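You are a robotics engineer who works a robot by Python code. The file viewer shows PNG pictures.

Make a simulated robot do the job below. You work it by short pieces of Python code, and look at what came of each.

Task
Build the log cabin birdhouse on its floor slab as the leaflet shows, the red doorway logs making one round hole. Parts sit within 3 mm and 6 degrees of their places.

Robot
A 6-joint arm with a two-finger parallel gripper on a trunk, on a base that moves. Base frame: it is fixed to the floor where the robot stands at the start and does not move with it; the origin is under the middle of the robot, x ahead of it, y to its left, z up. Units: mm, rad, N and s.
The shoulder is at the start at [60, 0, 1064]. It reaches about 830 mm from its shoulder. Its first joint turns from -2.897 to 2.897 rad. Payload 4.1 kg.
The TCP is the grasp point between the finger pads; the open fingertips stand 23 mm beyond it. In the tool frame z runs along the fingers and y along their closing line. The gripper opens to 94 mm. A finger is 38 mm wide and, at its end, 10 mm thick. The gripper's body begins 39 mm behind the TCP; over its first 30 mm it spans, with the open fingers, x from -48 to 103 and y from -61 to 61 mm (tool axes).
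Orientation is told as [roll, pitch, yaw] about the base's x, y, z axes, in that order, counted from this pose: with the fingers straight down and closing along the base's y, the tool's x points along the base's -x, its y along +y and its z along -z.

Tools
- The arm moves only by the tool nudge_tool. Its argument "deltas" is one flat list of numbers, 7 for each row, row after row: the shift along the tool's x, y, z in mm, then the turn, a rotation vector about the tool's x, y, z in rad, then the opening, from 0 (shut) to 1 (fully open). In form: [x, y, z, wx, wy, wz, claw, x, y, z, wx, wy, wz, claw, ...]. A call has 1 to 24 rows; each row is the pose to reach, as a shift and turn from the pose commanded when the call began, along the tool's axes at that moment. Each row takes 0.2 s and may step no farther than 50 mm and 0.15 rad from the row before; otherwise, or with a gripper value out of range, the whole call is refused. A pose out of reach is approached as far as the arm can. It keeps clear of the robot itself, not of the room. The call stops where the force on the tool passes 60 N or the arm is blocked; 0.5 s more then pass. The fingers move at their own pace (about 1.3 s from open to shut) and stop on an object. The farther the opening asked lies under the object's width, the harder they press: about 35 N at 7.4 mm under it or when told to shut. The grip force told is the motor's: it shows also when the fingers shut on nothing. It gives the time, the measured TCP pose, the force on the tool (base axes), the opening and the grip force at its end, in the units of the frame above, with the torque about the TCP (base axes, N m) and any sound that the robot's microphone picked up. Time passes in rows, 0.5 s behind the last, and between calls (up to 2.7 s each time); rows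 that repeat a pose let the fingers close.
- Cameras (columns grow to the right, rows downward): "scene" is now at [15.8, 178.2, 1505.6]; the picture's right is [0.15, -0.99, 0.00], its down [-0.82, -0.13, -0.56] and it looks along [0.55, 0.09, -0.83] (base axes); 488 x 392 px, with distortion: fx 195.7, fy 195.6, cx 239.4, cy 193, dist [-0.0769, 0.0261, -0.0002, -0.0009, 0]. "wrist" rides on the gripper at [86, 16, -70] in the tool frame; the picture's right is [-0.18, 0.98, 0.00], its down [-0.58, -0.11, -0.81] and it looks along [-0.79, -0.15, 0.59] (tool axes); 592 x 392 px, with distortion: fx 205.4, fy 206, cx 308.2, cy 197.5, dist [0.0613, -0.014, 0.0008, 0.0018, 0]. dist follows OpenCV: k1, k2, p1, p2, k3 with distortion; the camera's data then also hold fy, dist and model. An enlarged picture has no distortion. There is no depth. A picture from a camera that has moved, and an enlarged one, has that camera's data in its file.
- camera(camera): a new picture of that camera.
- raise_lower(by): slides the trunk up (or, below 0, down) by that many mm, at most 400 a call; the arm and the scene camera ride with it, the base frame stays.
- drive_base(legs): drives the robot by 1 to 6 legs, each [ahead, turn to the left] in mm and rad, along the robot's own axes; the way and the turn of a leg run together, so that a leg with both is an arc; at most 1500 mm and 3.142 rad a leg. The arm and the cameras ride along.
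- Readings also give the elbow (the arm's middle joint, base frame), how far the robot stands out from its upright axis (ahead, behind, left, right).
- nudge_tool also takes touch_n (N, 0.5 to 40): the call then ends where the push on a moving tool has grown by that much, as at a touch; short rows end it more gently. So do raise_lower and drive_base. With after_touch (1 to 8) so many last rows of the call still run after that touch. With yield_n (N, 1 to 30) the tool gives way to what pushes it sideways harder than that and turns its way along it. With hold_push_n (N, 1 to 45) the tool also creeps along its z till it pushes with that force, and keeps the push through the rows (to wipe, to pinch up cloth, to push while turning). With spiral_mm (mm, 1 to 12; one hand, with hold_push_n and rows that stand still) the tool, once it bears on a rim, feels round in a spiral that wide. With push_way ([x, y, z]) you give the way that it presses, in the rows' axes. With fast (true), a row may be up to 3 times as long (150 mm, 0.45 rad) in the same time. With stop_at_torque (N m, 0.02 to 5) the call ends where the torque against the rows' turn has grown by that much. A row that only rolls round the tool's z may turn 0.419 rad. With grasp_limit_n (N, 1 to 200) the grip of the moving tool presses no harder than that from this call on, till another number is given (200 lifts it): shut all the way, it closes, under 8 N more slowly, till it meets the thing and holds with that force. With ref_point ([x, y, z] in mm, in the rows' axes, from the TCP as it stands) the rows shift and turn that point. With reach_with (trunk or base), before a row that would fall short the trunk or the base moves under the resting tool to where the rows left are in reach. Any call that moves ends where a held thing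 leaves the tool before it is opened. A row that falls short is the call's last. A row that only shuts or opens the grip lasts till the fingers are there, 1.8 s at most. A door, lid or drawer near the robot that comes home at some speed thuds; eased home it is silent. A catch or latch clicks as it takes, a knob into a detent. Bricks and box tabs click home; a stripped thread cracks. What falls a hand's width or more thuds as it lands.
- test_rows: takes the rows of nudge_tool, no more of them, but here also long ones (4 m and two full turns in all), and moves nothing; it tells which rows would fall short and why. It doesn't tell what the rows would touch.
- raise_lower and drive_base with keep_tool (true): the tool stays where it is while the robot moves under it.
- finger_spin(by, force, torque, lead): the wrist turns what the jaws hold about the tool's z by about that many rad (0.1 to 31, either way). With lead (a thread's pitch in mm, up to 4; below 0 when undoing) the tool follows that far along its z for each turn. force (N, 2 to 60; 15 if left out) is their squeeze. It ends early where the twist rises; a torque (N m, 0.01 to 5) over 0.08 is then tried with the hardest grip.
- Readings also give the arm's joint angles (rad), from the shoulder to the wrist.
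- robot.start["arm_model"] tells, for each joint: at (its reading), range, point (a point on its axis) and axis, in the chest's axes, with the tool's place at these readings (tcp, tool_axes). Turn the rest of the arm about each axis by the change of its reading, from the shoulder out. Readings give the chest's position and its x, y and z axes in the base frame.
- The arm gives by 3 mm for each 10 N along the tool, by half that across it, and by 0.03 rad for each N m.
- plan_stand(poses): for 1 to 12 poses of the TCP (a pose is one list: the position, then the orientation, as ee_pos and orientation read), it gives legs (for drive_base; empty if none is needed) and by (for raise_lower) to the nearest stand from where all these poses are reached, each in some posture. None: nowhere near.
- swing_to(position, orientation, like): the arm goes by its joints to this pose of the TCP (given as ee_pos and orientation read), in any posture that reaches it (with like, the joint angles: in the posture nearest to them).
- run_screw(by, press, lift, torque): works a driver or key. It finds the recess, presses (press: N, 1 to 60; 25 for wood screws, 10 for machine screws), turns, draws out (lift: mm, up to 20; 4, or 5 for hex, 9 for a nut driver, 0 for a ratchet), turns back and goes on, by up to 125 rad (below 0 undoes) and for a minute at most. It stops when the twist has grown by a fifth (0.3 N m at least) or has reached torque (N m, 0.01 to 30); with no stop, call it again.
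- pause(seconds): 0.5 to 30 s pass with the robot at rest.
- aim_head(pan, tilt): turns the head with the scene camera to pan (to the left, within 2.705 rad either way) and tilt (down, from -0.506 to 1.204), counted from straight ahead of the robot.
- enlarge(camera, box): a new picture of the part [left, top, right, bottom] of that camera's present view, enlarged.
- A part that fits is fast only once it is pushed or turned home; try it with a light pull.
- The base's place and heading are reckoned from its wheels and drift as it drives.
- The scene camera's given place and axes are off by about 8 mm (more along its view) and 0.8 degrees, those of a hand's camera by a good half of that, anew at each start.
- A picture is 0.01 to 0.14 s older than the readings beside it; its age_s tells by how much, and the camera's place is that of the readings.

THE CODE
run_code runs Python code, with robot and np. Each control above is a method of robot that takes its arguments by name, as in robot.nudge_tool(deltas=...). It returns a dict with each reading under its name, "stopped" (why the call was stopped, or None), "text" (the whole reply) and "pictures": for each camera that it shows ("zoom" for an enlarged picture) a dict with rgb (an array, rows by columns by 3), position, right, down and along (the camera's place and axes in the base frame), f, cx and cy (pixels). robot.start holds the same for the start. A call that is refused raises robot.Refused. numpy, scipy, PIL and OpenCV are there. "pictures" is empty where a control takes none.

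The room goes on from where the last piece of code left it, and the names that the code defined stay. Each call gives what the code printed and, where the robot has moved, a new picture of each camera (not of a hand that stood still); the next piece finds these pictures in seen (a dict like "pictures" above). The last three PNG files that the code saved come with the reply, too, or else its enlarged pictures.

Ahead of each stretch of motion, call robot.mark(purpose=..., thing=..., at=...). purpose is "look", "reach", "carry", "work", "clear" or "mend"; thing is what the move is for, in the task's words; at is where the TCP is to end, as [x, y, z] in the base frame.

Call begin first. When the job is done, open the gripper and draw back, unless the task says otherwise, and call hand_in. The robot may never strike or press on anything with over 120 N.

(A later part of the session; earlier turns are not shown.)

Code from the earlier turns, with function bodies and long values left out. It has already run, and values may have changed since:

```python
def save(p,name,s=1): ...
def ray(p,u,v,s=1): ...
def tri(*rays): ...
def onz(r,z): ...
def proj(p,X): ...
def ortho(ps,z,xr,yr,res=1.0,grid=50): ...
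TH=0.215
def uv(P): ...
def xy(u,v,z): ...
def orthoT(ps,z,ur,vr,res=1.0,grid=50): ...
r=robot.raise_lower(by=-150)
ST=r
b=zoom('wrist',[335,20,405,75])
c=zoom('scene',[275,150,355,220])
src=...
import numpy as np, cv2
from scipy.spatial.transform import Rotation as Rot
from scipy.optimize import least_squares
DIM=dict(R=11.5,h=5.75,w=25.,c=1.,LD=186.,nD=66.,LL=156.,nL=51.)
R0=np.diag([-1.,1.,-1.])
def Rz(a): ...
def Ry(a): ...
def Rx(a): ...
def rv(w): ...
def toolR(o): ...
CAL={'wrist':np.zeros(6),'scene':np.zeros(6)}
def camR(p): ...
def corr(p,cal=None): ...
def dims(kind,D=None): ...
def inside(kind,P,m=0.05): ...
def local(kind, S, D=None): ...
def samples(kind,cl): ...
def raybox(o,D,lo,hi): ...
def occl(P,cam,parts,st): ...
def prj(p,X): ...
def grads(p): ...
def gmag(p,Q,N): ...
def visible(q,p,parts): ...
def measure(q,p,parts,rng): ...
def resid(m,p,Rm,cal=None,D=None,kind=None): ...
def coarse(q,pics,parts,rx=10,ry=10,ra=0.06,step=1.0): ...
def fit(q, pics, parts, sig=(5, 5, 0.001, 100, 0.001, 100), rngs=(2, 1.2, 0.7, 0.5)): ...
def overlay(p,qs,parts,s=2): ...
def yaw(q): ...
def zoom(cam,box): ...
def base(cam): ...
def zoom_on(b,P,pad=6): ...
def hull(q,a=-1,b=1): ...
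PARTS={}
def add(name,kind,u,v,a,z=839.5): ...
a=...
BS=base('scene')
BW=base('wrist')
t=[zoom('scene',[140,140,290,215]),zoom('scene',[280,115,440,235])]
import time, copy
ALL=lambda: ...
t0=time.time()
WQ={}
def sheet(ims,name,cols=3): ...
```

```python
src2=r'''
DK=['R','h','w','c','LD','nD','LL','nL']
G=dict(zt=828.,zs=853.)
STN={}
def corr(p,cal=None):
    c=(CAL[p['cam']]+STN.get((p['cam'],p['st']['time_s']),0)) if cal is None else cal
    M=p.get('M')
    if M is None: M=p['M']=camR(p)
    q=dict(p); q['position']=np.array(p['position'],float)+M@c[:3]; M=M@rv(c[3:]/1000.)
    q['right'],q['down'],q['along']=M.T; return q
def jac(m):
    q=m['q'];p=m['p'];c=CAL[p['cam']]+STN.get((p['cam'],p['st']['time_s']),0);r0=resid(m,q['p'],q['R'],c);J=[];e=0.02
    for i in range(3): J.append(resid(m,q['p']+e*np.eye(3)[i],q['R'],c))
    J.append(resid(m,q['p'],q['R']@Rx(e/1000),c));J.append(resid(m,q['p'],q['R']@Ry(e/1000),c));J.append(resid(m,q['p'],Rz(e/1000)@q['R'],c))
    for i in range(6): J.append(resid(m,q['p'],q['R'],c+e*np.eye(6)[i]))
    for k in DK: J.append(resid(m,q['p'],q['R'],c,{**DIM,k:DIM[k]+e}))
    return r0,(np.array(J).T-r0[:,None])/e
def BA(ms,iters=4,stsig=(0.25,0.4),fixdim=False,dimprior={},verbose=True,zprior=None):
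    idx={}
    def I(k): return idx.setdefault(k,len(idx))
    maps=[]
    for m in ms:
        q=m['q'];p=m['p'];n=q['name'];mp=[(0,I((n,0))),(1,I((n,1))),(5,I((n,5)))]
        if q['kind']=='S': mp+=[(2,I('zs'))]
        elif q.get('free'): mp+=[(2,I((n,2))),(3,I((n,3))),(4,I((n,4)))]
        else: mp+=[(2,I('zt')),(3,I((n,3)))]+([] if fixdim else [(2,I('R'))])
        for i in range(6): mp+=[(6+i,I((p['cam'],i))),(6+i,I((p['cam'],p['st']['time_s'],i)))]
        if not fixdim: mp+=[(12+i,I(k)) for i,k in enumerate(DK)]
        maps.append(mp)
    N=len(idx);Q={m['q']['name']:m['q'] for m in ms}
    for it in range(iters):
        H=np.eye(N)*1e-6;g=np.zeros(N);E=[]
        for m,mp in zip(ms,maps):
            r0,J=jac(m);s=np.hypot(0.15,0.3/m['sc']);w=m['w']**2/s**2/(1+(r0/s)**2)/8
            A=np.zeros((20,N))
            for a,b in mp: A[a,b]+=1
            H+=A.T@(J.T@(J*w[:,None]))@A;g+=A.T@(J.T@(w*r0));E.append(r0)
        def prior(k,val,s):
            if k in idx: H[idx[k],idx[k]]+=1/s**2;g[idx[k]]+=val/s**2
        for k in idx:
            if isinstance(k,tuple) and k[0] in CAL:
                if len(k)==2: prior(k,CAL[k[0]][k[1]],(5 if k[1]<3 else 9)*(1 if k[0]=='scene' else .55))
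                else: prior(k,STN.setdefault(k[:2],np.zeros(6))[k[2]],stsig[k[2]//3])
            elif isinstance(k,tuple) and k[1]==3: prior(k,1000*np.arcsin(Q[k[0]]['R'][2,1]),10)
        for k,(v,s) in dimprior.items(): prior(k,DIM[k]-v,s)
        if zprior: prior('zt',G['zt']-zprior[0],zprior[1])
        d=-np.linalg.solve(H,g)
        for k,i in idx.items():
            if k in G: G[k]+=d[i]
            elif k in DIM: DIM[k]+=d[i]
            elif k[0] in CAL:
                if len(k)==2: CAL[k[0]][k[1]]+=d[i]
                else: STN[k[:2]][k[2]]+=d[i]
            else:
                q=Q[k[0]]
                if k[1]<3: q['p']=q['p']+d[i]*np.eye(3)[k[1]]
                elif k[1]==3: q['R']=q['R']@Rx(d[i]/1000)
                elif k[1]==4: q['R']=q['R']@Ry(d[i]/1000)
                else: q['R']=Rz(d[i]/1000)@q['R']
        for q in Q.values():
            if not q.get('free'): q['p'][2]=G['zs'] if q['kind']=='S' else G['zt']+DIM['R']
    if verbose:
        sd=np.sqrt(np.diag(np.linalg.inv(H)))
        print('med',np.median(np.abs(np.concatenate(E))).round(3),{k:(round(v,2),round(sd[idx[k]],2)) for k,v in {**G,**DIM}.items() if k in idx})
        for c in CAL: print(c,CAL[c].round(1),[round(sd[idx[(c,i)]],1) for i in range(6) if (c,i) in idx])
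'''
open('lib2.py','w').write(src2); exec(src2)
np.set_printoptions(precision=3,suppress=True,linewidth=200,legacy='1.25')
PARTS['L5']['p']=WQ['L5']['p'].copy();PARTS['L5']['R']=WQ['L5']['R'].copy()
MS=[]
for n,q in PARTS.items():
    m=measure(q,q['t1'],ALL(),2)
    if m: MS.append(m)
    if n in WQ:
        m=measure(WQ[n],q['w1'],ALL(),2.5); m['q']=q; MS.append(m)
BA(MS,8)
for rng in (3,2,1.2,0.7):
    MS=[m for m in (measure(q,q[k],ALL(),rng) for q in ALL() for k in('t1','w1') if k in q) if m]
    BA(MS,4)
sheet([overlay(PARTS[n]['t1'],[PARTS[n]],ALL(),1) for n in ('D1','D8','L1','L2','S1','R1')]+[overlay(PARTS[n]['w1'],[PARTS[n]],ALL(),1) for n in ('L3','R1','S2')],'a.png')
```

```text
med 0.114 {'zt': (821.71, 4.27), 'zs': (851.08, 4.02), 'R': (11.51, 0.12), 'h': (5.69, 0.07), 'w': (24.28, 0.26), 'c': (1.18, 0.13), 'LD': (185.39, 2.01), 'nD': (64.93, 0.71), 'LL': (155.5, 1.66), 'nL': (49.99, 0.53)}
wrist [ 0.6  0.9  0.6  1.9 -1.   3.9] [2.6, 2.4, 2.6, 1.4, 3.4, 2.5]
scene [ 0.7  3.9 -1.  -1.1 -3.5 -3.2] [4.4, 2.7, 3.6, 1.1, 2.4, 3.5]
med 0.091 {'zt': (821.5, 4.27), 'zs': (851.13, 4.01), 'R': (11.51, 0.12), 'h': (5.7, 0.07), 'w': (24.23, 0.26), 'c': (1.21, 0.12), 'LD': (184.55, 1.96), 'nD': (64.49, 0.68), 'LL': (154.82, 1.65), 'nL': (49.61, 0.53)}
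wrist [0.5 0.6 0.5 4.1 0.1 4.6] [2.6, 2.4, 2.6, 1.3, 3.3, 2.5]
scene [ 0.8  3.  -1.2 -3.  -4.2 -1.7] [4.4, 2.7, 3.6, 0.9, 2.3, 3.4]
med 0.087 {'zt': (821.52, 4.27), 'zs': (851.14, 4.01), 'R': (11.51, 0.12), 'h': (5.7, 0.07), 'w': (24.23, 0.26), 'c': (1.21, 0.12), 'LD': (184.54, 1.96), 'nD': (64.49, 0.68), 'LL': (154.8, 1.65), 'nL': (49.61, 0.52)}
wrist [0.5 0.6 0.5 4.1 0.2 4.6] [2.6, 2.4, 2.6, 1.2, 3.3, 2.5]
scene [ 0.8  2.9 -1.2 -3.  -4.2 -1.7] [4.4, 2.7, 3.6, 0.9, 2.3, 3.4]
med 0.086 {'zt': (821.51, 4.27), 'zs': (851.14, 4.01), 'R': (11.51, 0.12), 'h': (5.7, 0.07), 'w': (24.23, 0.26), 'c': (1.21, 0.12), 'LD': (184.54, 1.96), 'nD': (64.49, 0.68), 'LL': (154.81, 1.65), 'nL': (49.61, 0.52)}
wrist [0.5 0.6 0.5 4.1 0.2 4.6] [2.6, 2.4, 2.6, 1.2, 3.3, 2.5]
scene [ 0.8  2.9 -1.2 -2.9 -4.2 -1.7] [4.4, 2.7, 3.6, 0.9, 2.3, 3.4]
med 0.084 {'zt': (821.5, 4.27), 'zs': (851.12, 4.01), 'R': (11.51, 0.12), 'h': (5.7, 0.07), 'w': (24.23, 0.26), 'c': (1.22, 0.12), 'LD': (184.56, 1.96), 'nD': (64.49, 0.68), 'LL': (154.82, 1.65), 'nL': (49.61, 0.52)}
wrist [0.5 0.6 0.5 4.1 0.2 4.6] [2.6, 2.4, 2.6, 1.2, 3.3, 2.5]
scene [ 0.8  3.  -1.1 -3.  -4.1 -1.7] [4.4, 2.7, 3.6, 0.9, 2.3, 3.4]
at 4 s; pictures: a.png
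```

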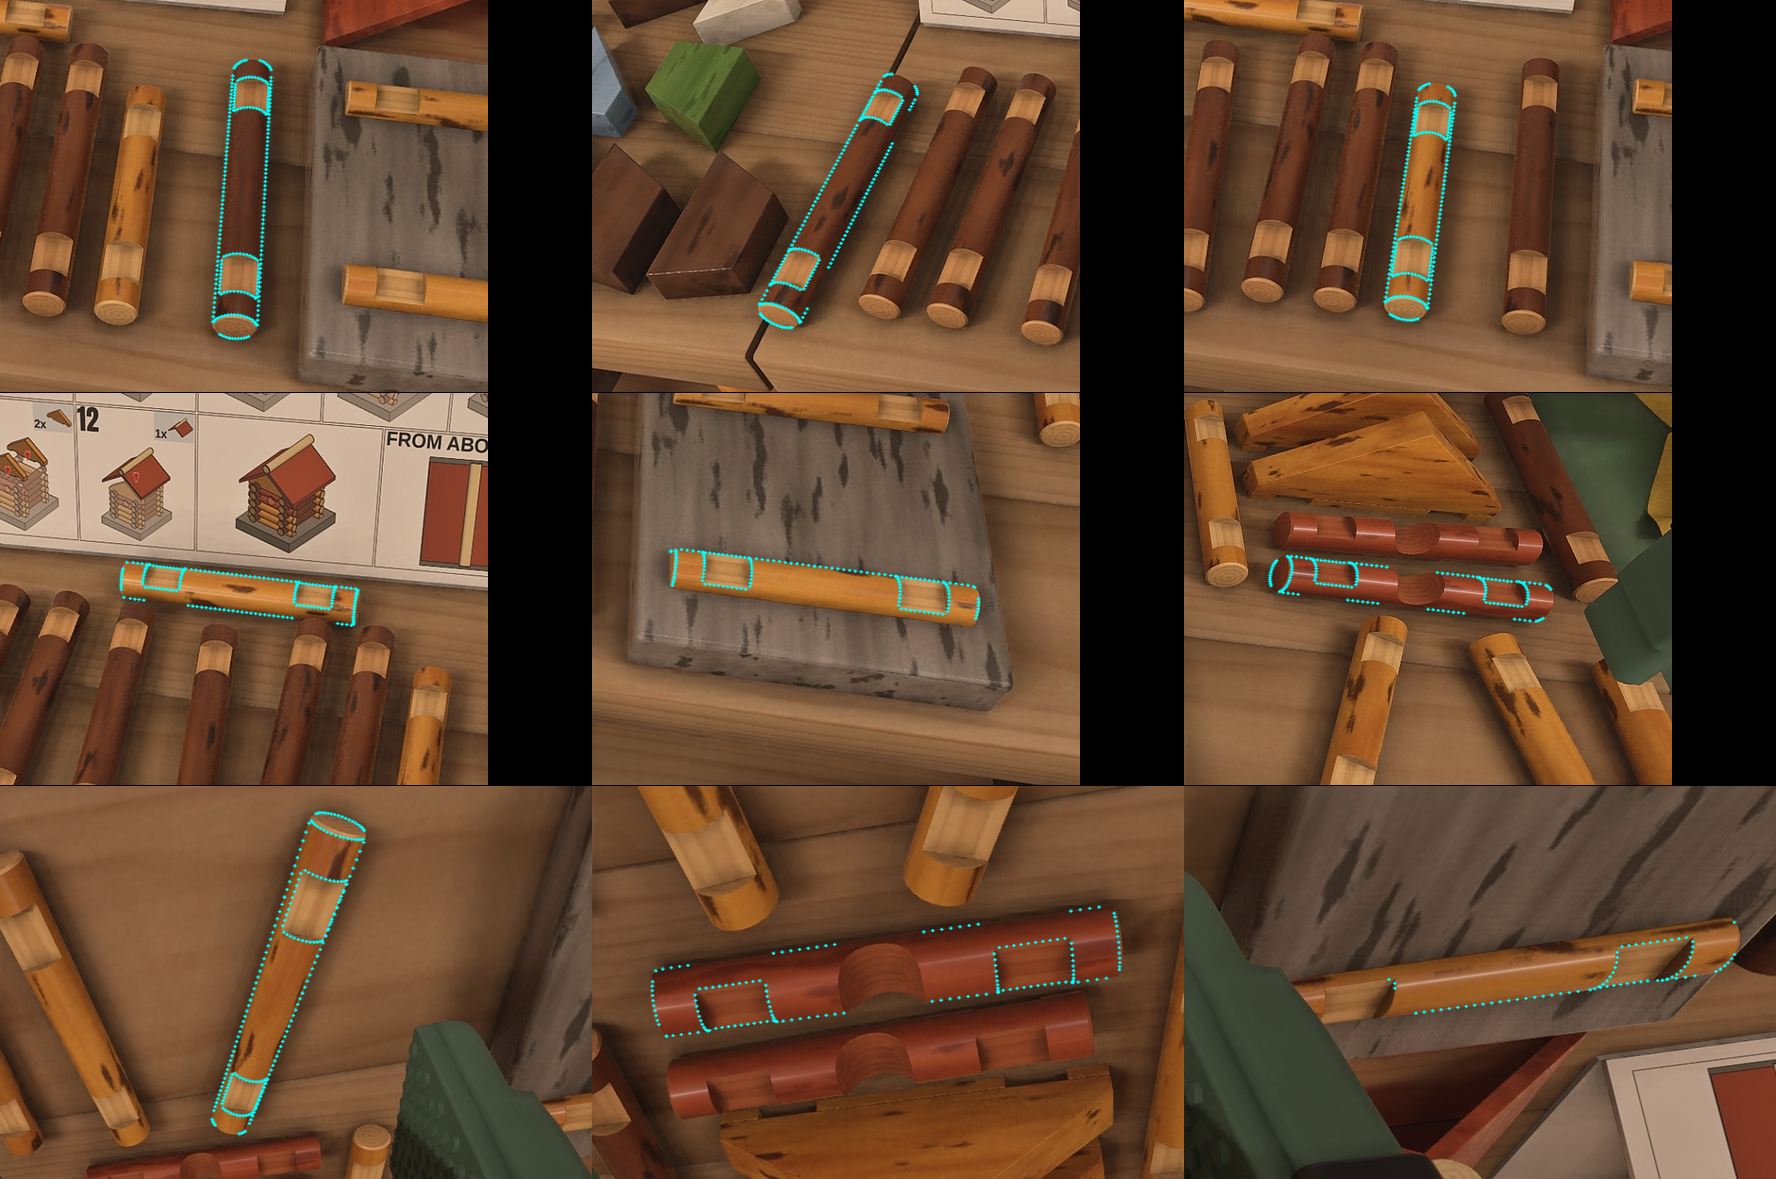

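```python
def toolpt(p,u,v,s,axis,val):
    o,d=ray(corr(p),u,v,s);Rt=toolR(p['st']['orientation']);o=(o-p['st']['ee_pos'])@Rt;d=d@Rt
    return o+d*(val-o[axis])/d[axis]
f1=zoom('wrist',[380,100,520,250]);save(f1,'a.png',2)
a['cam']='wrist';a['st']=ST
for pt in [(808,490),(850,480),(915,480),(1003,608),(1047,620)]: print(pt,toolpt(a,*pt,2,0,19).round(1))
for q in ALL(): print(q['name'],uv(q['p']).round(1),round(yaw(q)-TH,3),round(np.arcsin(q['R'][2,1]),3))
```

```text
Traceback (most recent call last):
  File "code14", line 6, in <module>
    a['cam']='wrist';a['st']=ST
    ~^^^^^^^
TypeError: 'float' object does not support item assignment
at 4 s; pictures: a.png
```

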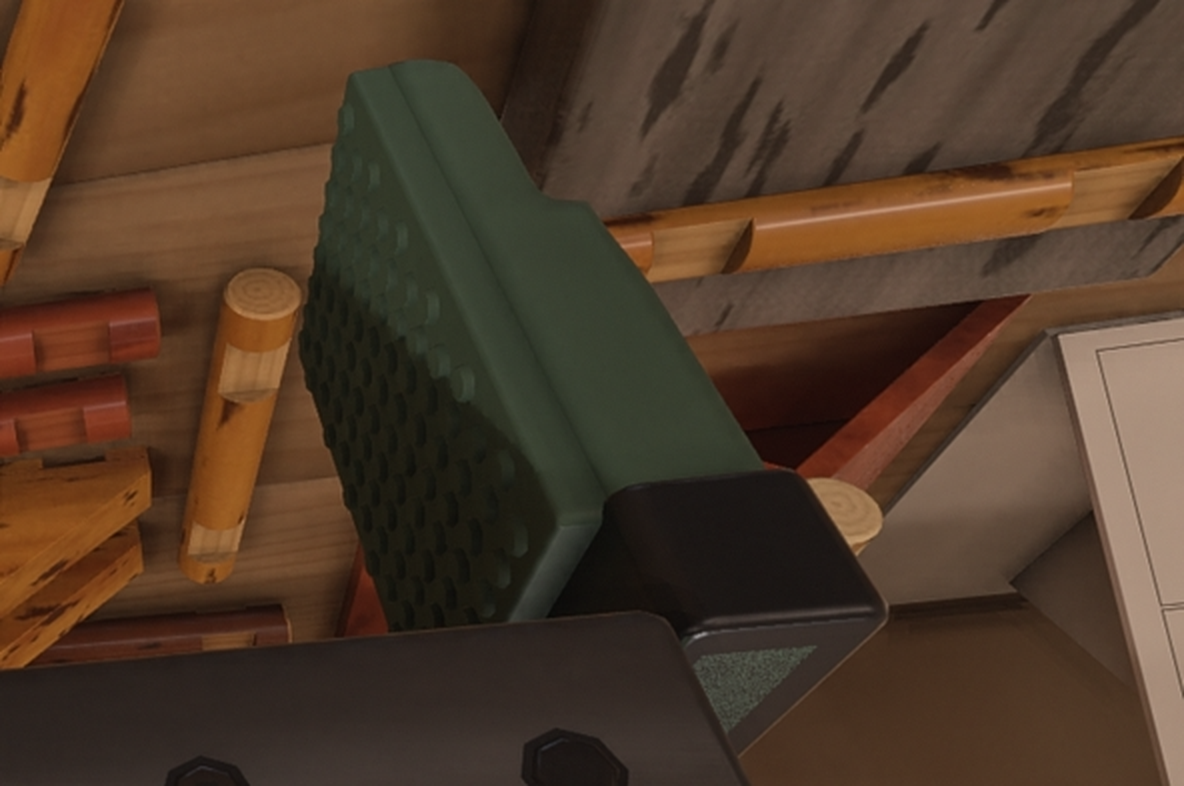

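```python
for pt in [(351,74),(392,66),(455,66),(545,197),(588,206),(763,467),(558,529),(603,518),(625,488),(803,475),(886,606),(688,633)]: print(pt,toolpt(f1,*pt,2,0,19).round(1))
for q in ALL(): print(q['name'],uv(q['p']).round(1),round(yaw(q)-TH,3),round(np.arcsin(q['R'][2,1]),3))
```

```text
(351, 74) [19.  50.1 23.9]
(392, 66) [19.  53.7 24. ]
(455, 66) [19.  58.8 22.5]
(545, 197) [19.  59.8  3.3]
(588, 206) [19.  62.4  1.5]
(763, 467) [ 19.   63.2 -25.2]
(558, 529) [ 19.   49.7 -28.3]
(603, 518) [ 19.   52.6 -27.8]
(625, 488) [ 19.   54.7 -25.7]
(803, 475) [ 19.   65.1 -26.2]
(886, 606) [ 19.  65. -36.]
(688, 633) [ 19.   54.  -36.6]
D1 [  0.2 137.7 833. ] 0.021 -0.002
D2 [ -2.8 237.7 833. ] 0.013 -0.004
D3 [ -3.1 277.5 833. ] 0.013 -0.002
D4 [-17.  326.9 833. ] 0.11 -0.002
D5 [ -7.6 386.1 833. ] 0.074 -0.002
D6 [ -5.4 436.4 833. ] 0.014 0.004
D7 [ -5.7 475.8 833. ] 0.013 0.0
D8 [-20.8 526.9 833. ] -0.012 -0.0
D9 [ 197.4 -371.8  833. ] 0.014 0.001
D10 [ 297.1 -205.3  833. ] 1.562 0.001
L1 [-16.4 199.5 833. ] 0.014 0.001
L2 [112.8 332.6 833. ] 1.572 -0.003
L3 [ -19.2 -206.   833. ] -0.378 0.002
L4 [ -25.3 -305.5  833. ] 0.134 -0.001
L5 [ -30.2 -364.   833. ] -0.004 0.001
L6 [ 156.9 -150.4  833. ] -0.047 -0.0
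R1 [  88.4 -257.   833. ] 1.584 -0.001
R2 [ 131.6 -265.2  833. ] 1.637 -0.003
S1 [-67.1   7.5 851.1] 1.585 -0.004
S2 [ 61.9   9.2 851.1] 1.584 -0.004
at 4 s; pictures: none, as the robot has not moved
```

```python
src3=r'''
from scipy.spatial.transform import Slerp
def TR(yaw,pitch=0.,roll=0.): return Rz(yaw)@Ry(pitch)@Rx(roll)@R0
def meas(): return np.array(ST['ee_pos'],float),toolR(ST['orientation'])
def plan(wps,vmax=44.,wmax=0.138,acc=0.38,blend=35.,v1=0.0):
    # wps: (pos,R) after the commanded pose; corners rounded
    P=[CMD['p']]+[np.array(w[0],float) for w in wps];Rs=[CMD['R']]+[w[1] for w in wps];n=len(P)
    Ls=[np.linalg.norm(P[i+1]-P[i]) for i in range(n-1)]
    sl=Slerp(np.arange(n),Rot.from_matrix(Rs));pts=[];ts=[]
    lin=lambda t:(lambda i:P[i]+(t-i)*(P[i+1]-P[i]))(min(int(t),n-2))
    cuts={}
    for i in range(1,n-1):
        b=wps[i-1][2] if len(wps[i-1])>2 else blend
        cuts[i]=(min(0.5,b/max(Ls[i-1],1e-6)),min(0.5,b/max(Ls[i],1e-6)))
    ts=np.linspace(0,n-1,(n-1)*300+1)
    for t in ts:
        i=int(round(t));p=lin(t)
        for j in cuts:
            a,b=cuts[j]
            if j-a<t<j+b and a>0 and b>0:
                s=(t-j+a)/a/2 if t<j else .5+(t-j)/b/2
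                p=(1-s)**2*lin(j-a)+2*s*(1-s)*P[j]+s*s*lin(j+b)
        pts.append(p)
    pts=np.array(pts);rr=sl(ts);dp=np.linalg.norm(np.diff(pts,axis=0),axis=1);da=(rr[:-1].inv()*rr[1:]).magnitude()
    ds=np.maximum(np.maximum(dp/vmax,da/wmax),1e-9);s=np.r_[0,np.cumsum(ds)];sm=(s[1:]+s[:-1])/2
    v=np.minimum(1,np.minimum(np.sqrt(2*acc*sm+.01),np.sqrt(2*acc*(s[-1]-sm)+.01)))
    T=np.r_[0,np.cumsum(ds/v)];N=max(1,int(np.ceil(T[-1])));tt=np.interp(np.arange(1,N+1)/N*T[-1],T,ts)
    return [(np.array([np.interp(t,ts,pts[:,k]) for k in range(3)]),sl([t]).as_matrix()[0],t) for t in tt]
def flat(rows):
    out=[]
    for p,Rm,g in rows: out+=list(CMD['R'].T@(p-CMD['p']))+list(Rot.from_matrix(CMD['R'].T@Rm).as_rotvec())+[float(np.clip(g/94.,0,1))]
    return [float(x) for x in out]
def brief(r):
    o=np.array(r['orientation']);p,Rm=meas()
    print('t',r['time_s'],'uvz',uv(p).round(1),'rpy',o,'err',(p-CMD['p']).round(1),(1000*Rot.from_matrix(Rm@CMD['R'].T).as_rotvec()).round(0),'F',r['contact_force'],'grip',r['grip_width'],r['grip_force'],'chest z',r['chest position'][2],'stopped',r['stopped'])
    known=('time_s','ee_pos','orientation','contact_force','ft_torque','grip_','joint angles','elbow','trunk travel','robot x','stands out','chest ','head pan')
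    for l in r['text'].split('\n'):
        if not l.startswith(known): print('  >>',l)
def send(rows,**kw):
    global ST
    for i in range(0,len(rows),24):
        ch=rows[i:i+24];r=robot.nudge_tool(deltas=flat(ch),**kw);ST={k:v for k,v in r.items() if k!='pictures'}
        if r['stopped']: CMD['p'],CMD['R']=meas();CMD['g']=ch[-1][2];brief(r);return r
        CMD['p'],CMD['R'],CMD['g']=ch[-1]
    brief(r);return r
def rowsof(wps,g=None,gfrom=0.,**kw):
    return [(p,Rm,CMD['g'] if (g is None or t<gfrom) else g) for p,Rm,t in plan(wps,**kw)]
def test(rows): print(robot.test_rows(deltas=flat(rows[:24]))['text'])
def look(names,cams=('wrist','scene'),pad=10):
    out={}
    for cam in cams:
        b=base(cam);BASE[cam]=b
        for n in names:
            q=PARTS[n]
            for ab in ([(-1,0),(0,1)] if cam=='wrist' and np.linalg.norm(q['p']-b['position'])<260 else [(-1,1)]):
                p=zoom_on(b,hull(q,*ab),pad)
                if p is not None and len(visible(q,p,ALL())[1])>12: out.setdefault(n,[]).append(p)
    return out
BASE={}
'''
open('lib3.py','w').write(src3); exec(src3)
CMD=dict(g=94.);CMD['p'],CMD['R']=meas()
ZG=16.
q=PARTS['D1'];Rg=TR(yaw(q));hov=q['p']+[0,0,ZG+50]
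rows=rowsof([(xy(-5,110,950),Rg,60),(hov,Rg)],g=38)
print(len(rows));test(rows)
robot.mark(purpose='reach',thing='dark log',at=list(q['p']+[0,0,ZG]))
r=send(rows)
```

```text
12
every row is in reach
t 7.1 uvz [  0.3 135.8 897.5] rpy [0.002 0.001 0.235] err [ 0.5 -1.8 -1.5] [ 2.  1. -1.] F [0.4, -0.2, -0.2] grip 38.5 0.1 chest z 914.4 stopped None
  >> joints allow a turn about the tool's z of: [2.618, -3.316]
at 7 s; pictures: scene, wrist
```

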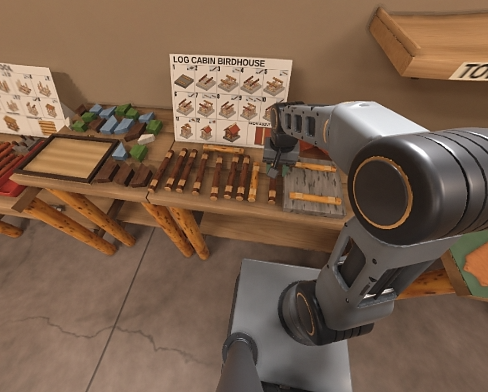

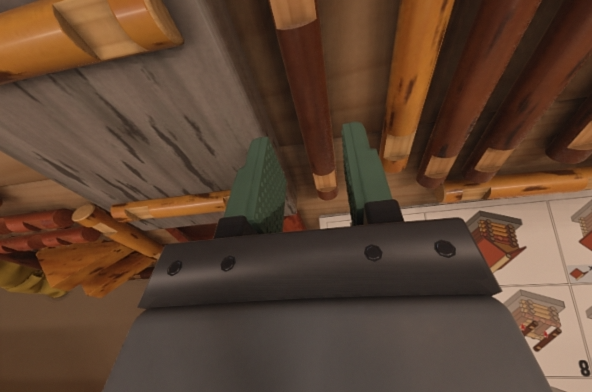

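```python
def observe(V,rx=5,cam=None):
    ms=[]
    for n,ps in V.items():
        for c in ('wrist','scene'):
            pp=[p for p in ps if p['cam']==c]
            if not pp or (cam and c!=cam): continue
            q=PARTS[n];w=dict(q)
            if rx: coarse(w,pp,ALL(),rx,rx,0.012,0.7)
            m=fit(w,pp,ALL(),sig=(5,5,2,20,10,50))
            if m:
                print(n,c,'shift',(uv(w['p'])-uv(q['p'])).round(1),round(1000*(yaw(w)-yaw(q))),w['fit'])
                for x in m: x['q']=q
                ms+=m
    return ms
def remeasure(ms,rng): return [m for m in (measure(x['q'],x['p'],ALL(),rng) for x in ms) if m and len(m['S'])>5]
V2=look(['D1','L1','D2','D3','D4','S1','S2','L2','L6','R1'],cams=('wrist',))
new=observe(V2,7)
BA(MS+new,6)
new=remeasure(new,1.0);BA(MS+new,4);MS+=new
print(STN)
sheet([overlay(m['p'],[m['q']],ALL(),1) for m in new][:9],'a.png')
```

```text
D1 wrist shift [-0.7  3.9  1.1] -1 (159, 168, 0.05)
L1 wrist shift [-1.9  2.9  2.3] 4 (98, 99, 0.02)
D2 wrist shift [-2.5  2.3  2.7] 7 (146, 147, 0.03)
D3 wrist shift [-1.8  2.5  1.5] 2 (206, 211, 0.16)
D4 wrist shift [-1.6  1.6  1.6] 8 (70, 74, 0.12)
S1 wrist shift [-0.   4.2  0.4] 1 (162, 162, 0.02)
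S2 wrist shift [-0.1  3.8  0.3] -2 (67, 67, 0.02)
L2 wrist shift [-0.2  3.8  0.2] 0 (98, 110, 0.08)
L6 wrist shift [-1.6  6.   1.3] -9 (94, 94, 0.05)
R1 wrist shift [-1.6  7.8  1.5] 7 (77, 79, 0.05)
med 0.082 {'zt': (819.17, 2.43), 'zs': (849.07, 2.43), 'R': (11.66, 0.02), 'h': (5.82, 0.04), 'w': (24.44, 0.05), 'c': (1.16, 0.11), 'LD': (186.0, 0.29), 'nD': (65.05, 0.08), 'LL': (155.99, 0.24), 'nL': (50.04, 0.06)}
wrist [0.  0.5 1.5 3.8 2.3 3.4] [2.4, 2.4, 2.4, 0.7, 0.8, 0.7]
scene [-1.8  3.5 -4.3 -2.8 -5.9 -4. ] [2.4, 2.4, 2.4, 0.7, 0.8, 0.9]
med 0.083 {'zt': (819.15, 2.43), 'zs': (849.06, 2.43), 'R': (11.66, 0.02), 'h': (5.83, 0.04), 'w': (24.44, 0.05), 'c': (1.16, 0.11), 'LD': (185.99, 0.29), 'nD': (65.05, 0.08), 'LL': (155.98, 0.24), 'nL': (50.04, 0.06)}
wrist [0.  0.5 1.5 3.8 2.4 3.4] [2.4, 2.4, 2.4, 0.7, 0.8, 0.7]
scene [-1.8  3.4 -4.3 -2.8 -5.9 -4. ] [2.4, 2.4, 2.4, 0.7, 0.8, 0.9]
{('scene', 4.3): array([-0.004,  0.009, -0.011, -0.006, -0.012, -0.008]), ('wrist', 4.3): array([ 0.183,  0.422, -0.309, -0.214,  0.146,  0.007]), ('wrist', 7.1): array([-0.183, -0.418,  0.322,  0.239, -0.13 ,  0.015])}
at 7 s; pictures: a.png
```

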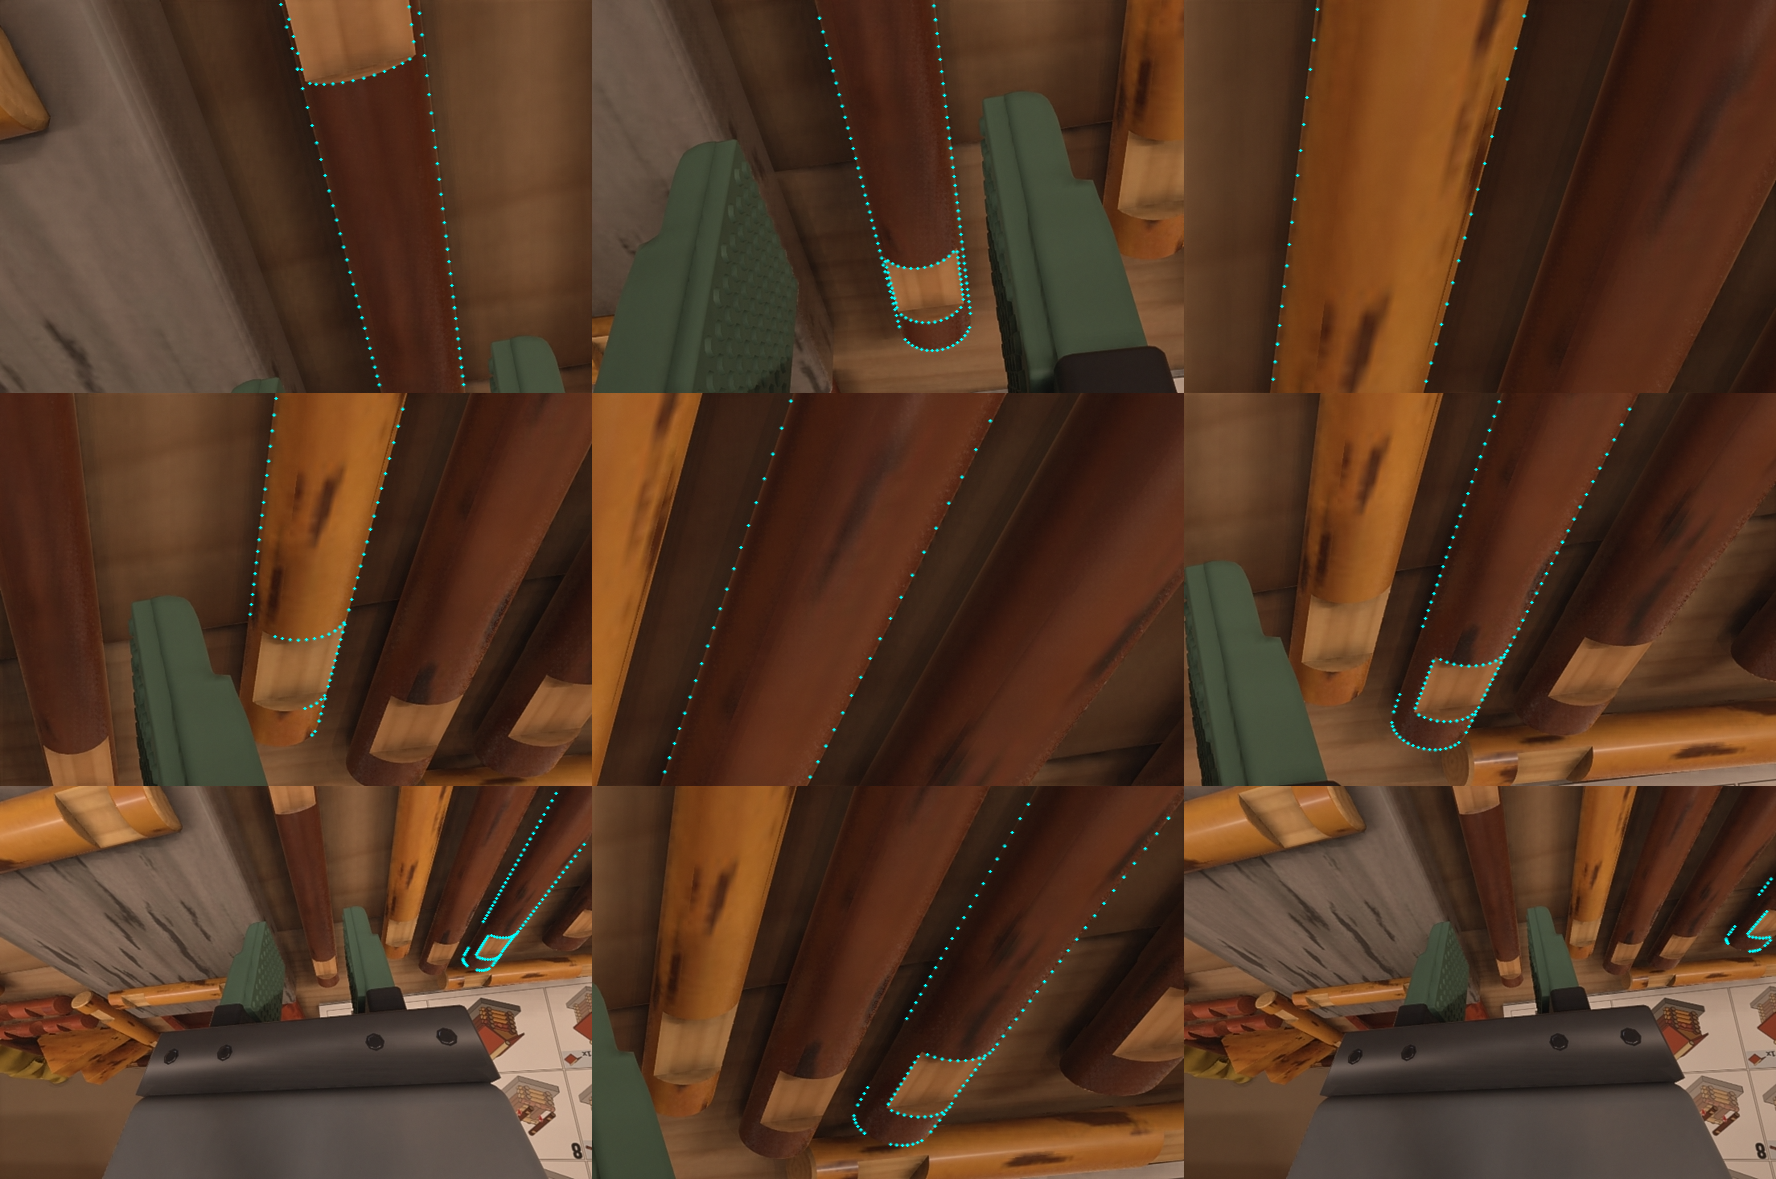

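```python
f2=zoom('wrist',[205,110,405,242]);save(f2,'a.png',2.5)
for pt in [(351,74),(558,529)]: print(pt,toolpt(f1,*pt,2,0,19).round(1))
print(PARTS['D1']['p'],uv(PARTS['D1']['p']))
```

```text
(351, 74) [19.  49.5 23.1]
(558, 529) [ 19.   49.1 -28.5]
[546.268 242.915 830.81 ] [  1.353 140.869 830.81 ]
at 7 s; pictures: a.png
```

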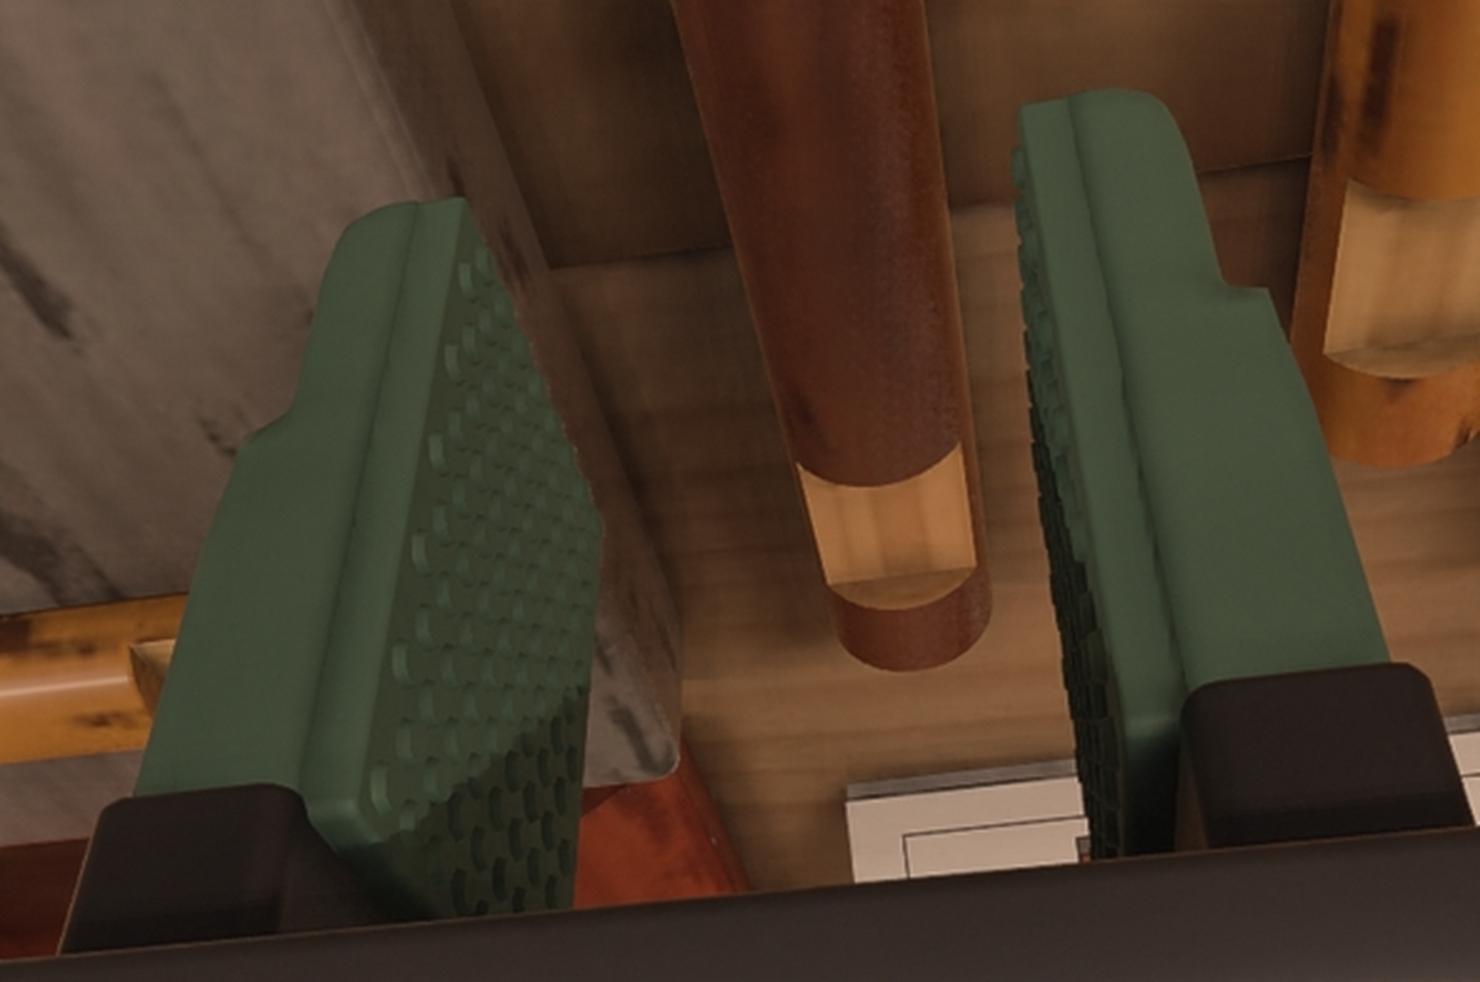

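```python
def camtool(p):
    Rt=toolR(p['st']['orientation']);return Rt.T@(np.array(p['position'])-p['st']['ee_pos']),Rt.T@camR(p)
W0=dict(robot.start['pictures']['wrist']);W0['st']=robot.start
for p in (W0,f1,f2): o,M=camtool(p);print(o.round(2),Rot.from_matrix(M).as_rotvec().round(4))
oT=np.mean([camtool(p)[0] for p in (W0,f1,f2)],0);MT=Rot.from_matrix([camtool(p)[1] for p in (W0,f1,f2)]).mean().as_matrix()
def tray(p,u,v,s):
    u=(u+.5)/s-.5;v=(v+.5)/s-.5;d=MT@rv(CAL['wrist'][3:]/1000)@np.array([(u-p['cx'])/p['f'],(v-p['cy'])/p['f'],1]);return d/np.linalg.norm(d)
obs=[(f1,351,74,2,1,94.4,0),(f2,1021,104,2.5,1,38.5,0),(f2,464,198,2.5,-1,38.5,0),(f1,588,206,2,1,94.4,1),(f2,1268,289,2.5,1,38.5,1),(f2,245,440,2.5,-1,38.5,1),(f2,602,520,2.5,-1,38.5,2)]
def f(x):
    o=oT+x[:3];e=[]
    for p,u,v,s,sg,g,k in obs:
        P=[np.array([x[3],sg*(g/2+x[4]),22.5]),np.array([x[5],sg*(g/2+x[6]),x[7]]),np.array([-x[3],sg*(g/2+x[4]),22.5])][k]
        e+=list(np.cross(P-o,tray(p,u,v,s)))
    return np.r_[e,(x[3]-18)*.1]
s_=least_squares(f,[0,0,0,18,0,18,13,2]);print(s_.x.round(2),np.abs(s_.fun).max().round(2),'cam frame',(MT.T@s_.x[:3]).round(2))
```

```text
[ 85.4  16.2 -69.7] [-0.678 -0.816  1.61 ]
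[ 85.75  15.72 -69.42] [-0.679 -0.817  1.612]
[ 85.21  17.34 -71.68] [-0.677 -0.82   1.61 ]
[-1.67 -2.31 -0.55 18.21  0.85 18.67 13.05 -0.08] 0.23 cam frame [-1.96  1.66  1.35]
at 7 s; pictures: none, as the robot has not moved
```

```python
print(BS['position'],seen['scene']['position'],BS['along'],seen['scene']['along'])
print(ST['ee_pos'],ST['chest position'],ST['robot x, y, heading'],ST['joint angles'],ST['elbow'])
for i in range(3):
    rr=robot.camera(camera='wrist');print(rr['pictures']['wrist']['position'],rr['text'])
b=base('scene');V=look(['L1','D2','D3','D4','D5','D8','S1','L2'],cams=('scene',));_=observe(V,0)
```

```text
[ 132.2  194.  1355.9] [ 132.1  194.2 1355.9] [ 0.517  0.207 -0.83 ] [ 0.517  0.207 -0.83 ]
[546.3, 237.7, 897.5] [155.6, 15.8, 914.4] [155.7, 18.4, 0.228] [-0.333, 0.154, 0.0, 1.953, 0.0, 1.035, 0.325] [285.5, 74.2, 1215.4]
[459.5 234.6 969.3] taken
[459.5 234.6 969.3] taken
[459.5 234.6 969.3] taken
Traceback (most recent call last):
  File "code20", line 6, in <module>
    b=base('scene');V=look(['L1','D2','D3','D4','D5','D8','S1','L2'],cams=('scene',));_=observe(V,0)
                                                                                        ~~~~~~~^^^^^
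  File "code17", line 12, in observe
    print(n,c,'shift',(uv(w['p'])-uv(q['p'])).round(1),round(1000*(yaw(w)-yaw(q))),w['fit'])
                       ~~^^^^^^^^
  File "code8", line 6, in uv
    def uv(P): d=np.array(P,float)-C0; return np.array([d@U,d@V,d[2]])
                                                            ~^~
ValueError: matmul: Input operand 1 does not have enough dimensions (has 0, gufunc core with signature (n?,k),(k,m?)->(n?,m?) requires 1)
at 7 s; pictures: 095_zoom.png, 096_zoom.png, 097_zoom.png
```

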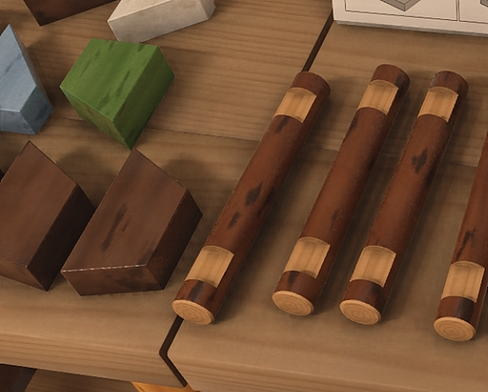

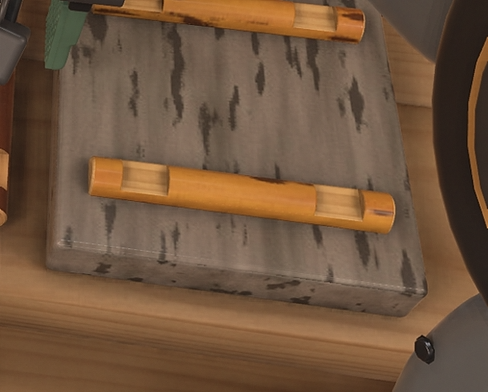

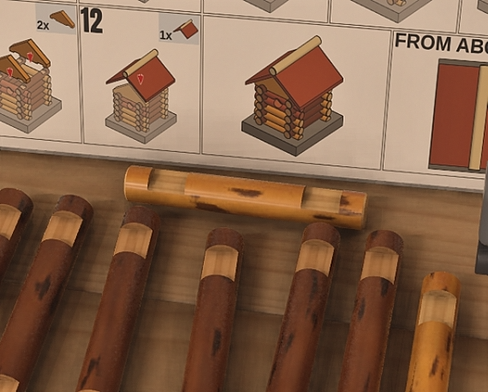

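```python
V=np.array([-np.sin(TH),np.cos(TH),0])
OC=oT+s_.x[:3]     # true camera place in the tool frame
CT0=MT.T@s_.x[:3]
src2=src2.replace("if len(k)==2: prior(k,CAL[k[0]][k[1]],(5 if k[1]<3 else 9)*(1 if k[0]=='scene' else .55))","if k[0]=='wrist' and len(k)==2 and k[1]<3: prior(k,CAL['wrist'][k[1]]-CT0[k[1]],0.5)\n                elif len(k)==2: prior(k,CAL[k[0]][k[1]],(5 if k[1]<3 else 9)*(1 if k[0]=='scene' else .55))")
_G,_S=G,STN;exec(src2);G,STN=_G,_S
MOUNT=[]
def station(r):
    global ST
    ST={k:v for k,v in r.items() if k!='pictures'};ST['raw_pos']=ST['ee_pos'];ST['raw_ori']=ST['orientation']
    b=base('wrist');BASE['wrist']=b;MOUNT.append(camtool(b))
    Rt=camR(b)@MT.T;ST['Rt']=Rt;ST['orientation']=list(Rot.from_matrix(Rt@R0).as_euler('xyz'))
    ST['ee_pos']=list(b['position']+camR(b)@CAL['wrist'][:3]-Rt@OC)
def meas():
    b=BASE['wrist'];return b['position']+camR(b)@CAL['wrist'][:3]-ST['Rt']@OC,ST['Rt']
def brief(r):
    p,Rm=meas()
    print('t',r['time_s'],'uvz',uv(p).round(1),'rpy',np.round(ST['orientation'],3),'err',(p-CMD['p']).round(1),(1000*Rot.from_matrix(Rm@CMD['R'].T).as_rotvec()).round(0),'raw-cam',(ST['raw_pos']-p).round(1),'F',r['contact_force'],'grip',r['grip_width'],r['grip_force'],'chest',r['chest position'][2],'stop',r['stopped'])
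    known=('time_s','ee_pos','orientation','contact_force','ft_torque','grip_','joint angles','elbow','trunk travel','robot x','stands out','chest ','head pan','joints allow')
    for l in r['text'].split('\n'):
        if not l.startswith(known): print('  >>',l)
def send(rows,**kw):
    for i in range(0,len(rows),24):
        ch=rows[i:i+24];r=robot.nudge_tool(deltas=flat(ch),**kw);station(r)
        if r['stopped']: CMD['p'],CMD['R']=meas();CMD['g']=ch[-1][2];brief(r);return r
        CMD['p'],CMD['R'],CMD['g']=ch[-1]
    brief(r);return r
BA(MS,5,stsig=(0.5,1.0));print(STN)
station(r);brief(r)
for n in('D1','D4','S1','S2'): q=PARTS[n];print(n,uv(q['p']).round(1),round(yaw(q)-TH,4))
tiny=np.zeros((8,8,3),np.uint8);save(tiny,'t.png')
```

```text
med 0.081 {'zt': (820.11, 0.72), 'zs': (850.06, 0.7), 'R': (11.66, 0.02), 'h': (5.83, 0.04), 'w': (24.43, 0.06), 'c': (1.19, 0.11), 'LD': (185.91, 0.4), 'nD': (65.0, 0.13), 'LL': (155.99, 0.34), 'nL': (50.02, 0.1)}
wrist [-1.9  1.7  1.4  4.2  1.9  3.4] [0.5, 0.5, 0.5, 1.0, 1.5, 1.2]
scene [ 0.1  2.8 -4.7 -3.  -5.4 -3.6] [1.0, 0.9, 1.1, 1.2, 1.4, 1.7]
{('scene', 4.3): array([ 0.001,  0.028, -0.047, -0.037, -0.066, -0.045]), ('wrist', 4.3): array([ 0.265,  0.482, -0.39 , -0.002,  0.229, -0.006]), ('wrist', 7.1): array([-0.248, -0.475,  0.44 ,  0.172, -0.154,  0.144])}
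t 7.1 uvz [  0.6 136.5 899. ] rpy [0.    0.    0.235] err [ 0.6 -1.  -0. ] [ 0.  0. -1.] raw-cam [-0.2 -0.8 -1.5] F [0.4, -0.2, -0.2] grip 38.5 0.1 chest 914.4 stop None
D1 [  1.5 138.7 831.8] 0.0231
D4 [-16.2 329.4 831.8] 0.1122
S1 [-65.9   7.3 850.1] 1.5867
S2 [ 64.1   9.3 850.1] 1.5866
at 7 s; pictures: t.png
```

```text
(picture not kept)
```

```python
def locate(n,rx=3,sig=(5,5,1.5,15,3,50),show=True):
    # pose of a part as the wrist camera sees it from this stop
    ps=look([n],cams=('wrist',))[n];w=dict(PARTS[n])
    if rx: coarse(w,ps,ALL(),rx,rx,0.012,0.7)
    ms=fit(w,ps,ALL(),sig=sig);q=PARTS[n]
    print(n,'seen at',uv(w['p']).round(1),'shift',(uv(w['p'])-uv(q['p'])).round(1),'dyaw',round(1000*(yaw(w)-yaw(q))),'roll',round(1000*np.arcsin(w['R'][2,1])),w['fit'])
    for m in ms: m['q']=q
    return w,ms
def comp(p,Rm):
    # command that brings the measured tool to (p,Rm)
    mp,mR=meas();return p-(mp-CMD['p']),CMD['R']@mR.T@Rm
def near_yaw(a):
    cur=ST['orientation'][2];return a+np.pi*np.round((cur-a)/np.pi)
def grasp(n,thing,w,dx=0.,g=14,zg=None):
    zg=ZG if zg is None else zg
    a=near_yaw(yaw(w));Rg=TR(a);p=w['p']+[0,0,zg]+dx*w['R'][:,0]
    pc,Rc=comp(p,Rg);h=CMD['p'][2]-pc[2]
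    rows=rowsof([(pc+[0,0,h-8],Rc,4),(pc,Rc)],vmax=20,acc=0.45)
    rows+=[(pc,Rc,CMD['g']),(pc,Rc,g)]
    robot.mark(purpose='reach',thing=thing,at=[float(x) for x in p]);r=send(rows)
    mp,mR=meas();HELD.update(n=n,p=mR.T@(w['p']-mp),R=mR.T@w['R']);HELD['p'][1]=0
    return r
def sync():
    if HELD.get('n'):
        mp,mR=meas();q=PARTS[HELD['n']];q['p']=mp+mR@HELD['p'];q['R']=mR@HELD['R']
def inhand(rx=2):
    sync();n=HELD['n'];ps=look([n],cams=('wrist',))[n];q=PARTS[n]
    if rx: coarse(q,ps,ALL(),rx,1.4,0,0.7)
    fit(q,ps,ALL(),sig=(5,3,3,60,30,30));mp,mR=meas();HELD['p']=mR.T@(q['p']-mp);HELD['R']=mR.T@q['R']
    E=HELD['R']@R0
    if E[0,0]<0 and E[2,2]>0: E=E@Rz(np.pi)
    print('in hand',HELD['p'].round(2),(1000*Rot.from_matrix(E).as_rotvec()).round(0),q['fit']);return ps
HELD={}
def cabin():
    a,b=PARTS['S1'],PARTS['S2'];return (a['p']+b['p'])/2,(yaw(a)+yaw(b))/2-np.pi/2
def slot(level,side):
    # level 1 = first dark pair; side +1 = left / back
    c,a=cabin();p=c+[0,0,level*2*DIM['h']]
    if level%2: return p+Rz(a)@[0,side*DIM['nL'],0],a
    return p+Rz(a)@[side*DIM['nD'],0,0],a+np.pi/2
def tool_for(p,Rl):
    Rm=Rl@HELD['R'].T;return p-Rm@HELD['p'],Rm
def logR(a,tool_yaw):
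    # level log frame along heading a, for which the tool's yaw is nearest to tool_yaw
    up=np.eye(3) if not HELD.get('flip') else Rx(np.pi)
    c=[Rz(a+k*np.pi)@up for k in(0,1)]
    return max(c,key=lambda Rl:-(Rl@HELD['R'].T)[:2,0]@[np.cos(tool_yaw),np.sin(tool_yaw)])
def carry(level,side,thing,tool_yaw,zsafe,via=[],up=24,blend=25):
    p,a=slot(level,side);Rl=logR(a,tool_yaw);pt,Rm=tool_for(p,Rl);HELD['slot']=(level,side,tool_yaw)
    s=CMD['p'].copy();s[2]=zsafe;e=pt.copy();e[2]=max(zsafe,pt[2]+up+6)
    rows=rowsof([(s,CMD['R'],blend)]+via+[(e,Rm,blend),(pt+[0,0,up],Rm)])
    robot.mark(purpose='carry',thing=thing,at=[float(x) for x in pt]);r=send(rows);sync();return r
w,ms=locate('D1')
r=grasp('D1','dark log',w)
ps=inhand()
if 19<r['grip_width']<25:
    r=carry(1,1,'dark log',TH,905)
    ps=inhand()
sheet([overlay(p,[PARTS['D1']],ALL(),1) for p in ps],'a.png',2)
```

```text
D1 seen at [  1.2 138.8 832.4] shift [-0.4  0.1  0.6] dyaw -1 roll 0 (197, 205, 0.08)
t 10.0 uvz [  1.6 138.3 848.3] rpy [ 0.001 -0.001  0.235] err [ 1.2 -1.3 -0. ] [ 1.  0. -4.] raw-cam [-0.6 -0.2 -0.8] F [0.0, -0.1, -0.1] grip 21.9 35.1 chest 914.4 stop None
  >> mean force: [0.05, -0.08, 0.11]
in hand [-0.05 -0.04 14.63] [-22. -14.   2.] (59, 59, 0.04)
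t 11.6 uvz [ -2.5  57.3 898.7] rpy [-0.018  0.02   0.235] err [-0.7 -1.6 -1.6] [3. 7. 2.] raw-cam [ 1.3 -0.6  1.8] F [0.5, 0.4, 0.1] grip 21.9 35.0 chest 914.4 stop None
in hand [-0.34 -0.33 15.82] [-17.  -7.   5.] (59, 59, 0.05)
at 12 s; pictures: scene, wrist, a.png
```

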